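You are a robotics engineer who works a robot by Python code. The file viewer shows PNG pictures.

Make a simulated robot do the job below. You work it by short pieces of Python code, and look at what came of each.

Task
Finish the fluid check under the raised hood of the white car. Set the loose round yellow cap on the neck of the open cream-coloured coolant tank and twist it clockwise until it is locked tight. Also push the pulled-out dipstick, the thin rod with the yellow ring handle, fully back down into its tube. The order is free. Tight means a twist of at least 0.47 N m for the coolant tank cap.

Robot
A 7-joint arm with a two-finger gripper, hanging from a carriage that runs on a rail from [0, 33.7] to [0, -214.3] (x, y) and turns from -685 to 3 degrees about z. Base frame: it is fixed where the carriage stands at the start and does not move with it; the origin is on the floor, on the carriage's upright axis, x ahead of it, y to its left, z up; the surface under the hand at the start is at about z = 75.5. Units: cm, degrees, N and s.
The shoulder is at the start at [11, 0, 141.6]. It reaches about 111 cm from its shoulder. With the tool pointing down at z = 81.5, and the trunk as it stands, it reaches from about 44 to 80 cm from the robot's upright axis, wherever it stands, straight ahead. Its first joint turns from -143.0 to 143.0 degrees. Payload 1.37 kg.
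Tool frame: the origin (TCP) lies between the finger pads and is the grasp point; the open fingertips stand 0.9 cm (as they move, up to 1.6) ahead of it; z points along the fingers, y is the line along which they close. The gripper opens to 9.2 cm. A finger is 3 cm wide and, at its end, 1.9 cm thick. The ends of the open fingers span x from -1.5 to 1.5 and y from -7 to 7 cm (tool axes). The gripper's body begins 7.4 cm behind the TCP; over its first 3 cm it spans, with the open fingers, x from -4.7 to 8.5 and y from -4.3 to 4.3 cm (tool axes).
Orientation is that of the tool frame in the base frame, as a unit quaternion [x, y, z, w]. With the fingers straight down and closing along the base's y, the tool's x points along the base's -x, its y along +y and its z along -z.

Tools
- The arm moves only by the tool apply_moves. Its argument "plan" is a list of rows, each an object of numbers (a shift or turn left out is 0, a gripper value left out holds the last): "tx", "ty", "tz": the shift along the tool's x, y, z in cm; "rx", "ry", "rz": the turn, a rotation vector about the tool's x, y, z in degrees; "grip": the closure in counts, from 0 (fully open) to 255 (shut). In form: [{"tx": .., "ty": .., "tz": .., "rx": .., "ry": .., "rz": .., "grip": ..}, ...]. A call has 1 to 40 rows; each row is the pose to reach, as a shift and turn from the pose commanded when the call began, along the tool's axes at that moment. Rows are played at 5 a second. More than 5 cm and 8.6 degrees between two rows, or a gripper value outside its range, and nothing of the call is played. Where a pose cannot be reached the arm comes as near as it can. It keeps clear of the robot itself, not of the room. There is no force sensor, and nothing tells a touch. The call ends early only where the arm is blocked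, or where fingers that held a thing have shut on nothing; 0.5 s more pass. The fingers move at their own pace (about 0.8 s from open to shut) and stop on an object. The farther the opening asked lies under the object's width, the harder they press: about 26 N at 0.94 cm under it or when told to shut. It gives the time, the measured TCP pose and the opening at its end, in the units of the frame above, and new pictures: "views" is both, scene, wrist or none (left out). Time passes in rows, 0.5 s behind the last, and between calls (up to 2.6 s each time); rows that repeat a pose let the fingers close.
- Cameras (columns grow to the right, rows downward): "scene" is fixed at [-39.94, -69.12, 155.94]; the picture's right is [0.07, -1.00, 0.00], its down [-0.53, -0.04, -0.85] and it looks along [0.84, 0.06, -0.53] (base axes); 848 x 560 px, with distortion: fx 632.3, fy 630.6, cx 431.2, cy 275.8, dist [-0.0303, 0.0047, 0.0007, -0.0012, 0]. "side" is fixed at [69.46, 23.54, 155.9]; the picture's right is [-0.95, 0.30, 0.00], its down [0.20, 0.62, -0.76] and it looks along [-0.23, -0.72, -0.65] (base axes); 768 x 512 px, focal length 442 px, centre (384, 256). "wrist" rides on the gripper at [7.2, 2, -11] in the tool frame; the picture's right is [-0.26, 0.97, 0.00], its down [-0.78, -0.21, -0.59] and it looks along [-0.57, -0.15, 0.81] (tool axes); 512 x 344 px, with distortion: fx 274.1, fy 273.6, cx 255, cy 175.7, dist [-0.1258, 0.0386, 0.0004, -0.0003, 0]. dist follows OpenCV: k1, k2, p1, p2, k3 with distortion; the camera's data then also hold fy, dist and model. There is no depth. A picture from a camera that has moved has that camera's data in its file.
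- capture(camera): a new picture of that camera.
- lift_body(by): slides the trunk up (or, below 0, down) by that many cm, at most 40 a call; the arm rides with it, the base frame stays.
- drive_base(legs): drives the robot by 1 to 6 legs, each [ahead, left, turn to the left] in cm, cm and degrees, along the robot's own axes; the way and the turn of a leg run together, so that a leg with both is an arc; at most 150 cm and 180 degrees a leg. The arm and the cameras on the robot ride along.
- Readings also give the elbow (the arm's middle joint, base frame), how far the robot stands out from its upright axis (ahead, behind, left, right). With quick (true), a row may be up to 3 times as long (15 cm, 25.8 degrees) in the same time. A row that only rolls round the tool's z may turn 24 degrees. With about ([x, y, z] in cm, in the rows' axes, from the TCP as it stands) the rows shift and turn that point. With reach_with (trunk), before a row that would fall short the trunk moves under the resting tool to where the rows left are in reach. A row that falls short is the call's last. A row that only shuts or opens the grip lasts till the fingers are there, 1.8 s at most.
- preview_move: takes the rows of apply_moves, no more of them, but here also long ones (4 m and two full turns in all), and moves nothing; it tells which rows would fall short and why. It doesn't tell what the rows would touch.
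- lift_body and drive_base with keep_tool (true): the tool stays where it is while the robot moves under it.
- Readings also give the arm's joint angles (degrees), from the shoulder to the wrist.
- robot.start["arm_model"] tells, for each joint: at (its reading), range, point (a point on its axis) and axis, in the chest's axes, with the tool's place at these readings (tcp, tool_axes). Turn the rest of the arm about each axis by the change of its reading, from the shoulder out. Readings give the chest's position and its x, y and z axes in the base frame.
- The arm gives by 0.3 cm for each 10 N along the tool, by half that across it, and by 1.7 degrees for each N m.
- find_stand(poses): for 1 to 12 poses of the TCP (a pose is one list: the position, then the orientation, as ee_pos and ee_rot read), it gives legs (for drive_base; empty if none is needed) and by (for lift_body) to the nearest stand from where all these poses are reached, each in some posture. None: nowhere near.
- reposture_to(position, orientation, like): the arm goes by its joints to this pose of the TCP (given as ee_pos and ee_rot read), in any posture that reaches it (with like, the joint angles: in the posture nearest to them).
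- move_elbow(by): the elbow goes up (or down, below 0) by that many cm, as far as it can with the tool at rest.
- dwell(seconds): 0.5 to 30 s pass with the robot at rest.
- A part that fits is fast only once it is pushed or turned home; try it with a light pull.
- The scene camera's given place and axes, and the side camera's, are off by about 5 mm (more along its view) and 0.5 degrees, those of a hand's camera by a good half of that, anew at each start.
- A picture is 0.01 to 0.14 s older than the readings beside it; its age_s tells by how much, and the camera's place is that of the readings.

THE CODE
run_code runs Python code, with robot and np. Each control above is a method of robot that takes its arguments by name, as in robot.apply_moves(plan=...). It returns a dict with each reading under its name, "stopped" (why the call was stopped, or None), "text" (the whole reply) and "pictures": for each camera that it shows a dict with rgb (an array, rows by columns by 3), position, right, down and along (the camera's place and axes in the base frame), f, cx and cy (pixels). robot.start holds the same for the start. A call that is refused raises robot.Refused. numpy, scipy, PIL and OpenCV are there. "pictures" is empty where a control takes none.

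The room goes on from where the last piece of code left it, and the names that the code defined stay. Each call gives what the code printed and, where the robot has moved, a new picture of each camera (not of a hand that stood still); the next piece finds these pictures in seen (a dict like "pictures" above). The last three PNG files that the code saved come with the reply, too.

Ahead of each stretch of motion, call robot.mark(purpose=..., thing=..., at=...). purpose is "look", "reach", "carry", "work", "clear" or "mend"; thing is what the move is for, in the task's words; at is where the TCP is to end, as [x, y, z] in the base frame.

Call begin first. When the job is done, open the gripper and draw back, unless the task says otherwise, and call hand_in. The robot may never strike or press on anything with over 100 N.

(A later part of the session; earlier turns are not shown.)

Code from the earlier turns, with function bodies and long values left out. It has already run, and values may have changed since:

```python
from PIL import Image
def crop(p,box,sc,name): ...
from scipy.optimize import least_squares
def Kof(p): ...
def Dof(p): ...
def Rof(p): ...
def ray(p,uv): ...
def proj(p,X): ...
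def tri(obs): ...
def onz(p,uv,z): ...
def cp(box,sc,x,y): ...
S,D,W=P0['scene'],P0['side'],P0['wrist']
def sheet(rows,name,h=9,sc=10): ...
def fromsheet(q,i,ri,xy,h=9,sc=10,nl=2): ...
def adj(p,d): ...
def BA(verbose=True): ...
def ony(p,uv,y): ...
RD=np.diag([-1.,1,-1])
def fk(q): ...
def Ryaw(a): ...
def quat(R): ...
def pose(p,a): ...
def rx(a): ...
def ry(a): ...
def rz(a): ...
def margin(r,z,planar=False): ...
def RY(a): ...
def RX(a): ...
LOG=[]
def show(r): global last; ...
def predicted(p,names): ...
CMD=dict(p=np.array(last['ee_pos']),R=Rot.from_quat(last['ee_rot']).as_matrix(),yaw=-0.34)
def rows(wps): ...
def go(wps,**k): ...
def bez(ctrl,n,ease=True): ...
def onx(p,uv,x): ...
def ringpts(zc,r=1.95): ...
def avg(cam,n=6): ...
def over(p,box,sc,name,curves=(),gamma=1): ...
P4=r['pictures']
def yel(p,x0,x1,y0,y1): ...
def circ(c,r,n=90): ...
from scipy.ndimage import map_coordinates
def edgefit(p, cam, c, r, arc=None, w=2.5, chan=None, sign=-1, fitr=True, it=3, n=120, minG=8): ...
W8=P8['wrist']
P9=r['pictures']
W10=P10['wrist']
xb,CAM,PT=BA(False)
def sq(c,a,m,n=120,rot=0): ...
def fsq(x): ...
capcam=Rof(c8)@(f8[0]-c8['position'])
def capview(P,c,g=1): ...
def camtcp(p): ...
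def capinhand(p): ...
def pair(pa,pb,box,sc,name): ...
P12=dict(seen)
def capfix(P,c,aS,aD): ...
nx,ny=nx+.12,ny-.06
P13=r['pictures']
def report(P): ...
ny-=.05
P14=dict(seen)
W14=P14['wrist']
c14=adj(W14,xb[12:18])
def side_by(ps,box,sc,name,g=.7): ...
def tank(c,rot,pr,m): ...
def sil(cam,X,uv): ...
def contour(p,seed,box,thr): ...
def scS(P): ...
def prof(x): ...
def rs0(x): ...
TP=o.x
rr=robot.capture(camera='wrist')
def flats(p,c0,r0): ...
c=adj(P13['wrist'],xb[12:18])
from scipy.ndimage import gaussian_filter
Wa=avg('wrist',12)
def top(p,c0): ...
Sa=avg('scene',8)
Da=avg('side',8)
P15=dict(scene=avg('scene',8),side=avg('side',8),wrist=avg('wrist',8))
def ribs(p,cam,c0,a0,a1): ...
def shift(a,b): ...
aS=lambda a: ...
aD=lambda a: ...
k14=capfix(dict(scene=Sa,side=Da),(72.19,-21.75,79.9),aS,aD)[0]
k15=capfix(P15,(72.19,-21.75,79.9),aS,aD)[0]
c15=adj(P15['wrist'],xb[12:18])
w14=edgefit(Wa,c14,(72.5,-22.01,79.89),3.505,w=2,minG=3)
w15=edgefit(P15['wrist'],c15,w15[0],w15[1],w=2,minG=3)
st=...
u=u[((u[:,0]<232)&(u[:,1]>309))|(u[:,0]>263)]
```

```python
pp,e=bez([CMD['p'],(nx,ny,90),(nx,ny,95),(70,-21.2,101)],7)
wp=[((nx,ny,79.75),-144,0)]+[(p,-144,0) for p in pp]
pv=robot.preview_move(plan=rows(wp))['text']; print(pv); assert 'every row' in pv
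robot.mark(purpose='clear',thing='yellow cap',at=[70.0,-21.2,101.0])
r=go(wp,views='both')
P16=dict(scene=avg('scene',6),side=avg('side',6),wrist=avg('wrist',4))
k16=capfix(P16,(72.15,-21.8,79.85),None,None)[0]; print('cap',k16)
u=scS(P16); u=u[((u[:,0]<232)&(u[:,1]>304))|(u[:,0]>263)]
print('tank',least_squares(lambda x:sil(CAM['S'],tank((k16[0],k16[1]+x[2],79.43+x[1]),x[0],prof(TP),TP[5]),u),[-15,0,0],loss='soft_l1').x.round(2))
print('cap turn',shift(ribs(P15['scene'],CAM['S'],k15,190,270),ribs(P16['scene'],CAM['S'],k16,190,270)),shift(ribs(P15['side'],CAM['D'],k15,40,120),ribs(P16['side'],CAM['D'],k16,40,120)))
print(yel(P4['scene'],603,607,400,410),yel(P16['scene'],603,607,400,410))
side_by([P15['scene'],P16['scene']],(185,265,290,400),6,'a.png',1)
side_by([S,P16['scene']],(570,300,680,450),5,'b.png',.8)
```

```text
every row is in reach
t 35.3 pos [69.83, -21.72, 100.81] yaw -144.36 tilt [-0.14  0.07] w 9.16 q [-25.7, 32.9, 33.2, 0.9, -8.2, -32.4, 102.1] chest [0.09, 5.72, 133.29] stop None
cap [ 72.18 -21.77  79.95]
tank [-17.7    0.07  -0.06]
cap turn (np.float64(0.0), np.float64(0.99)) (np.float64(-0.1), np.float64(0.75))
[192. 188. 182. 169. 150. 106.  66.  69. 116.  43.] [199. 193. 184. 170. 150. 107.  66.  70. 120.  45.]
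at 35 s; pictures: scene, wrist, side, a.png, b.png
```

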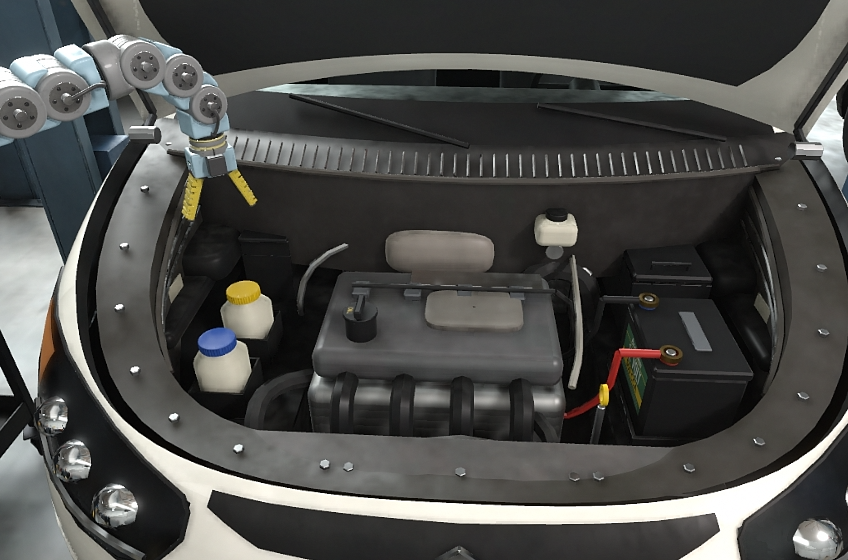

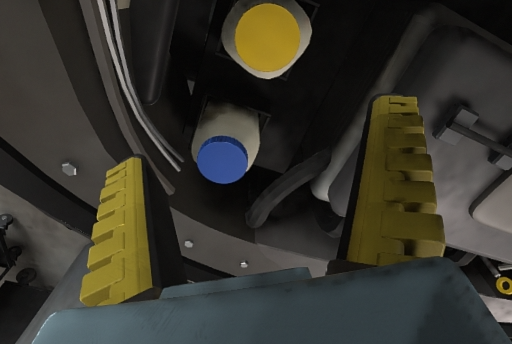

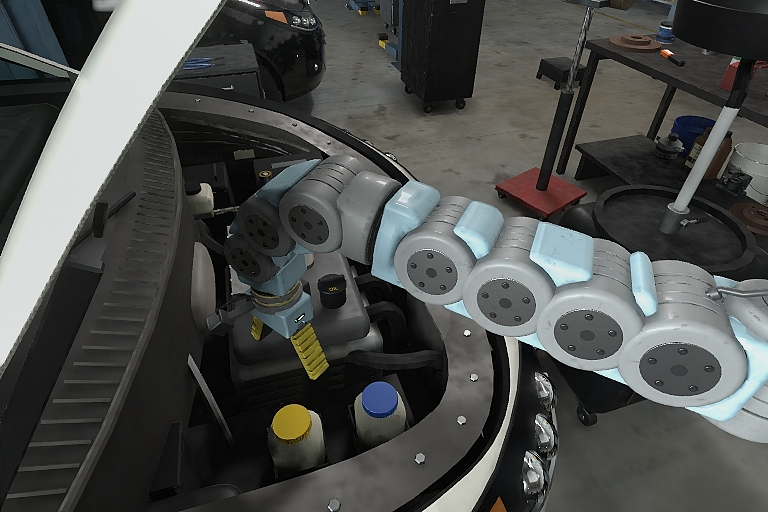

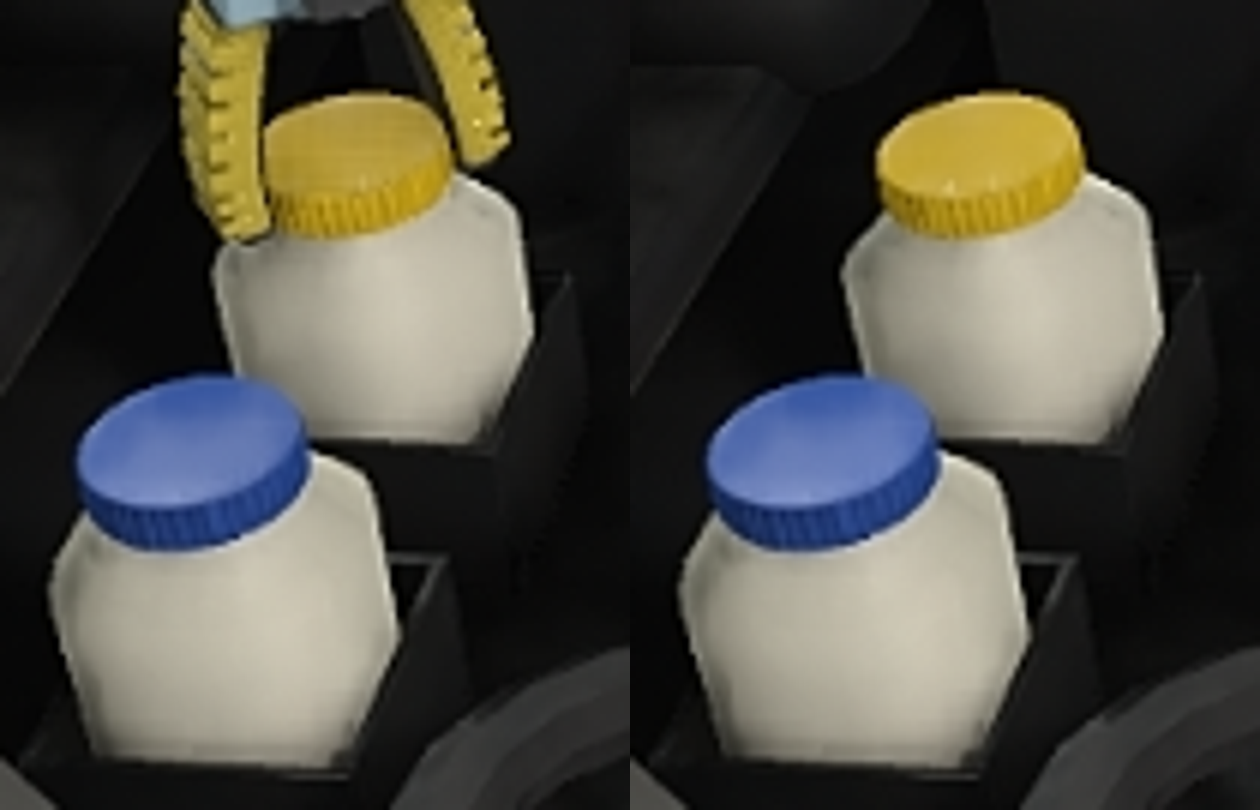

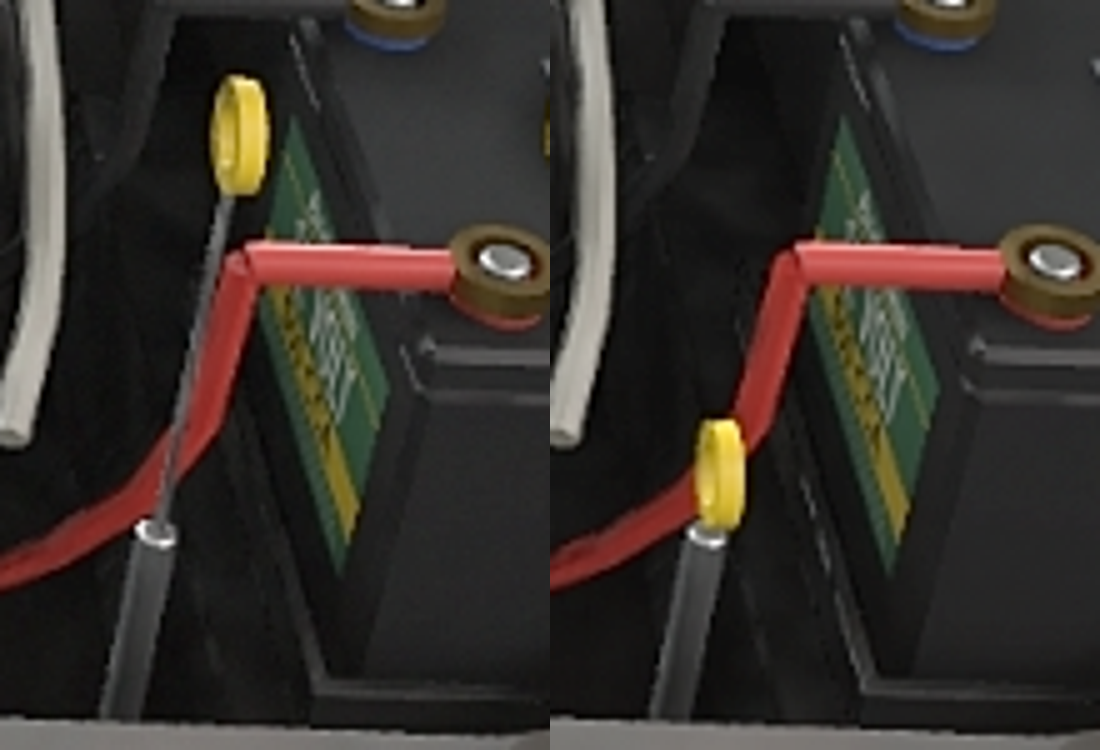

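Request:
hand_in()

```text
Handed in.
```

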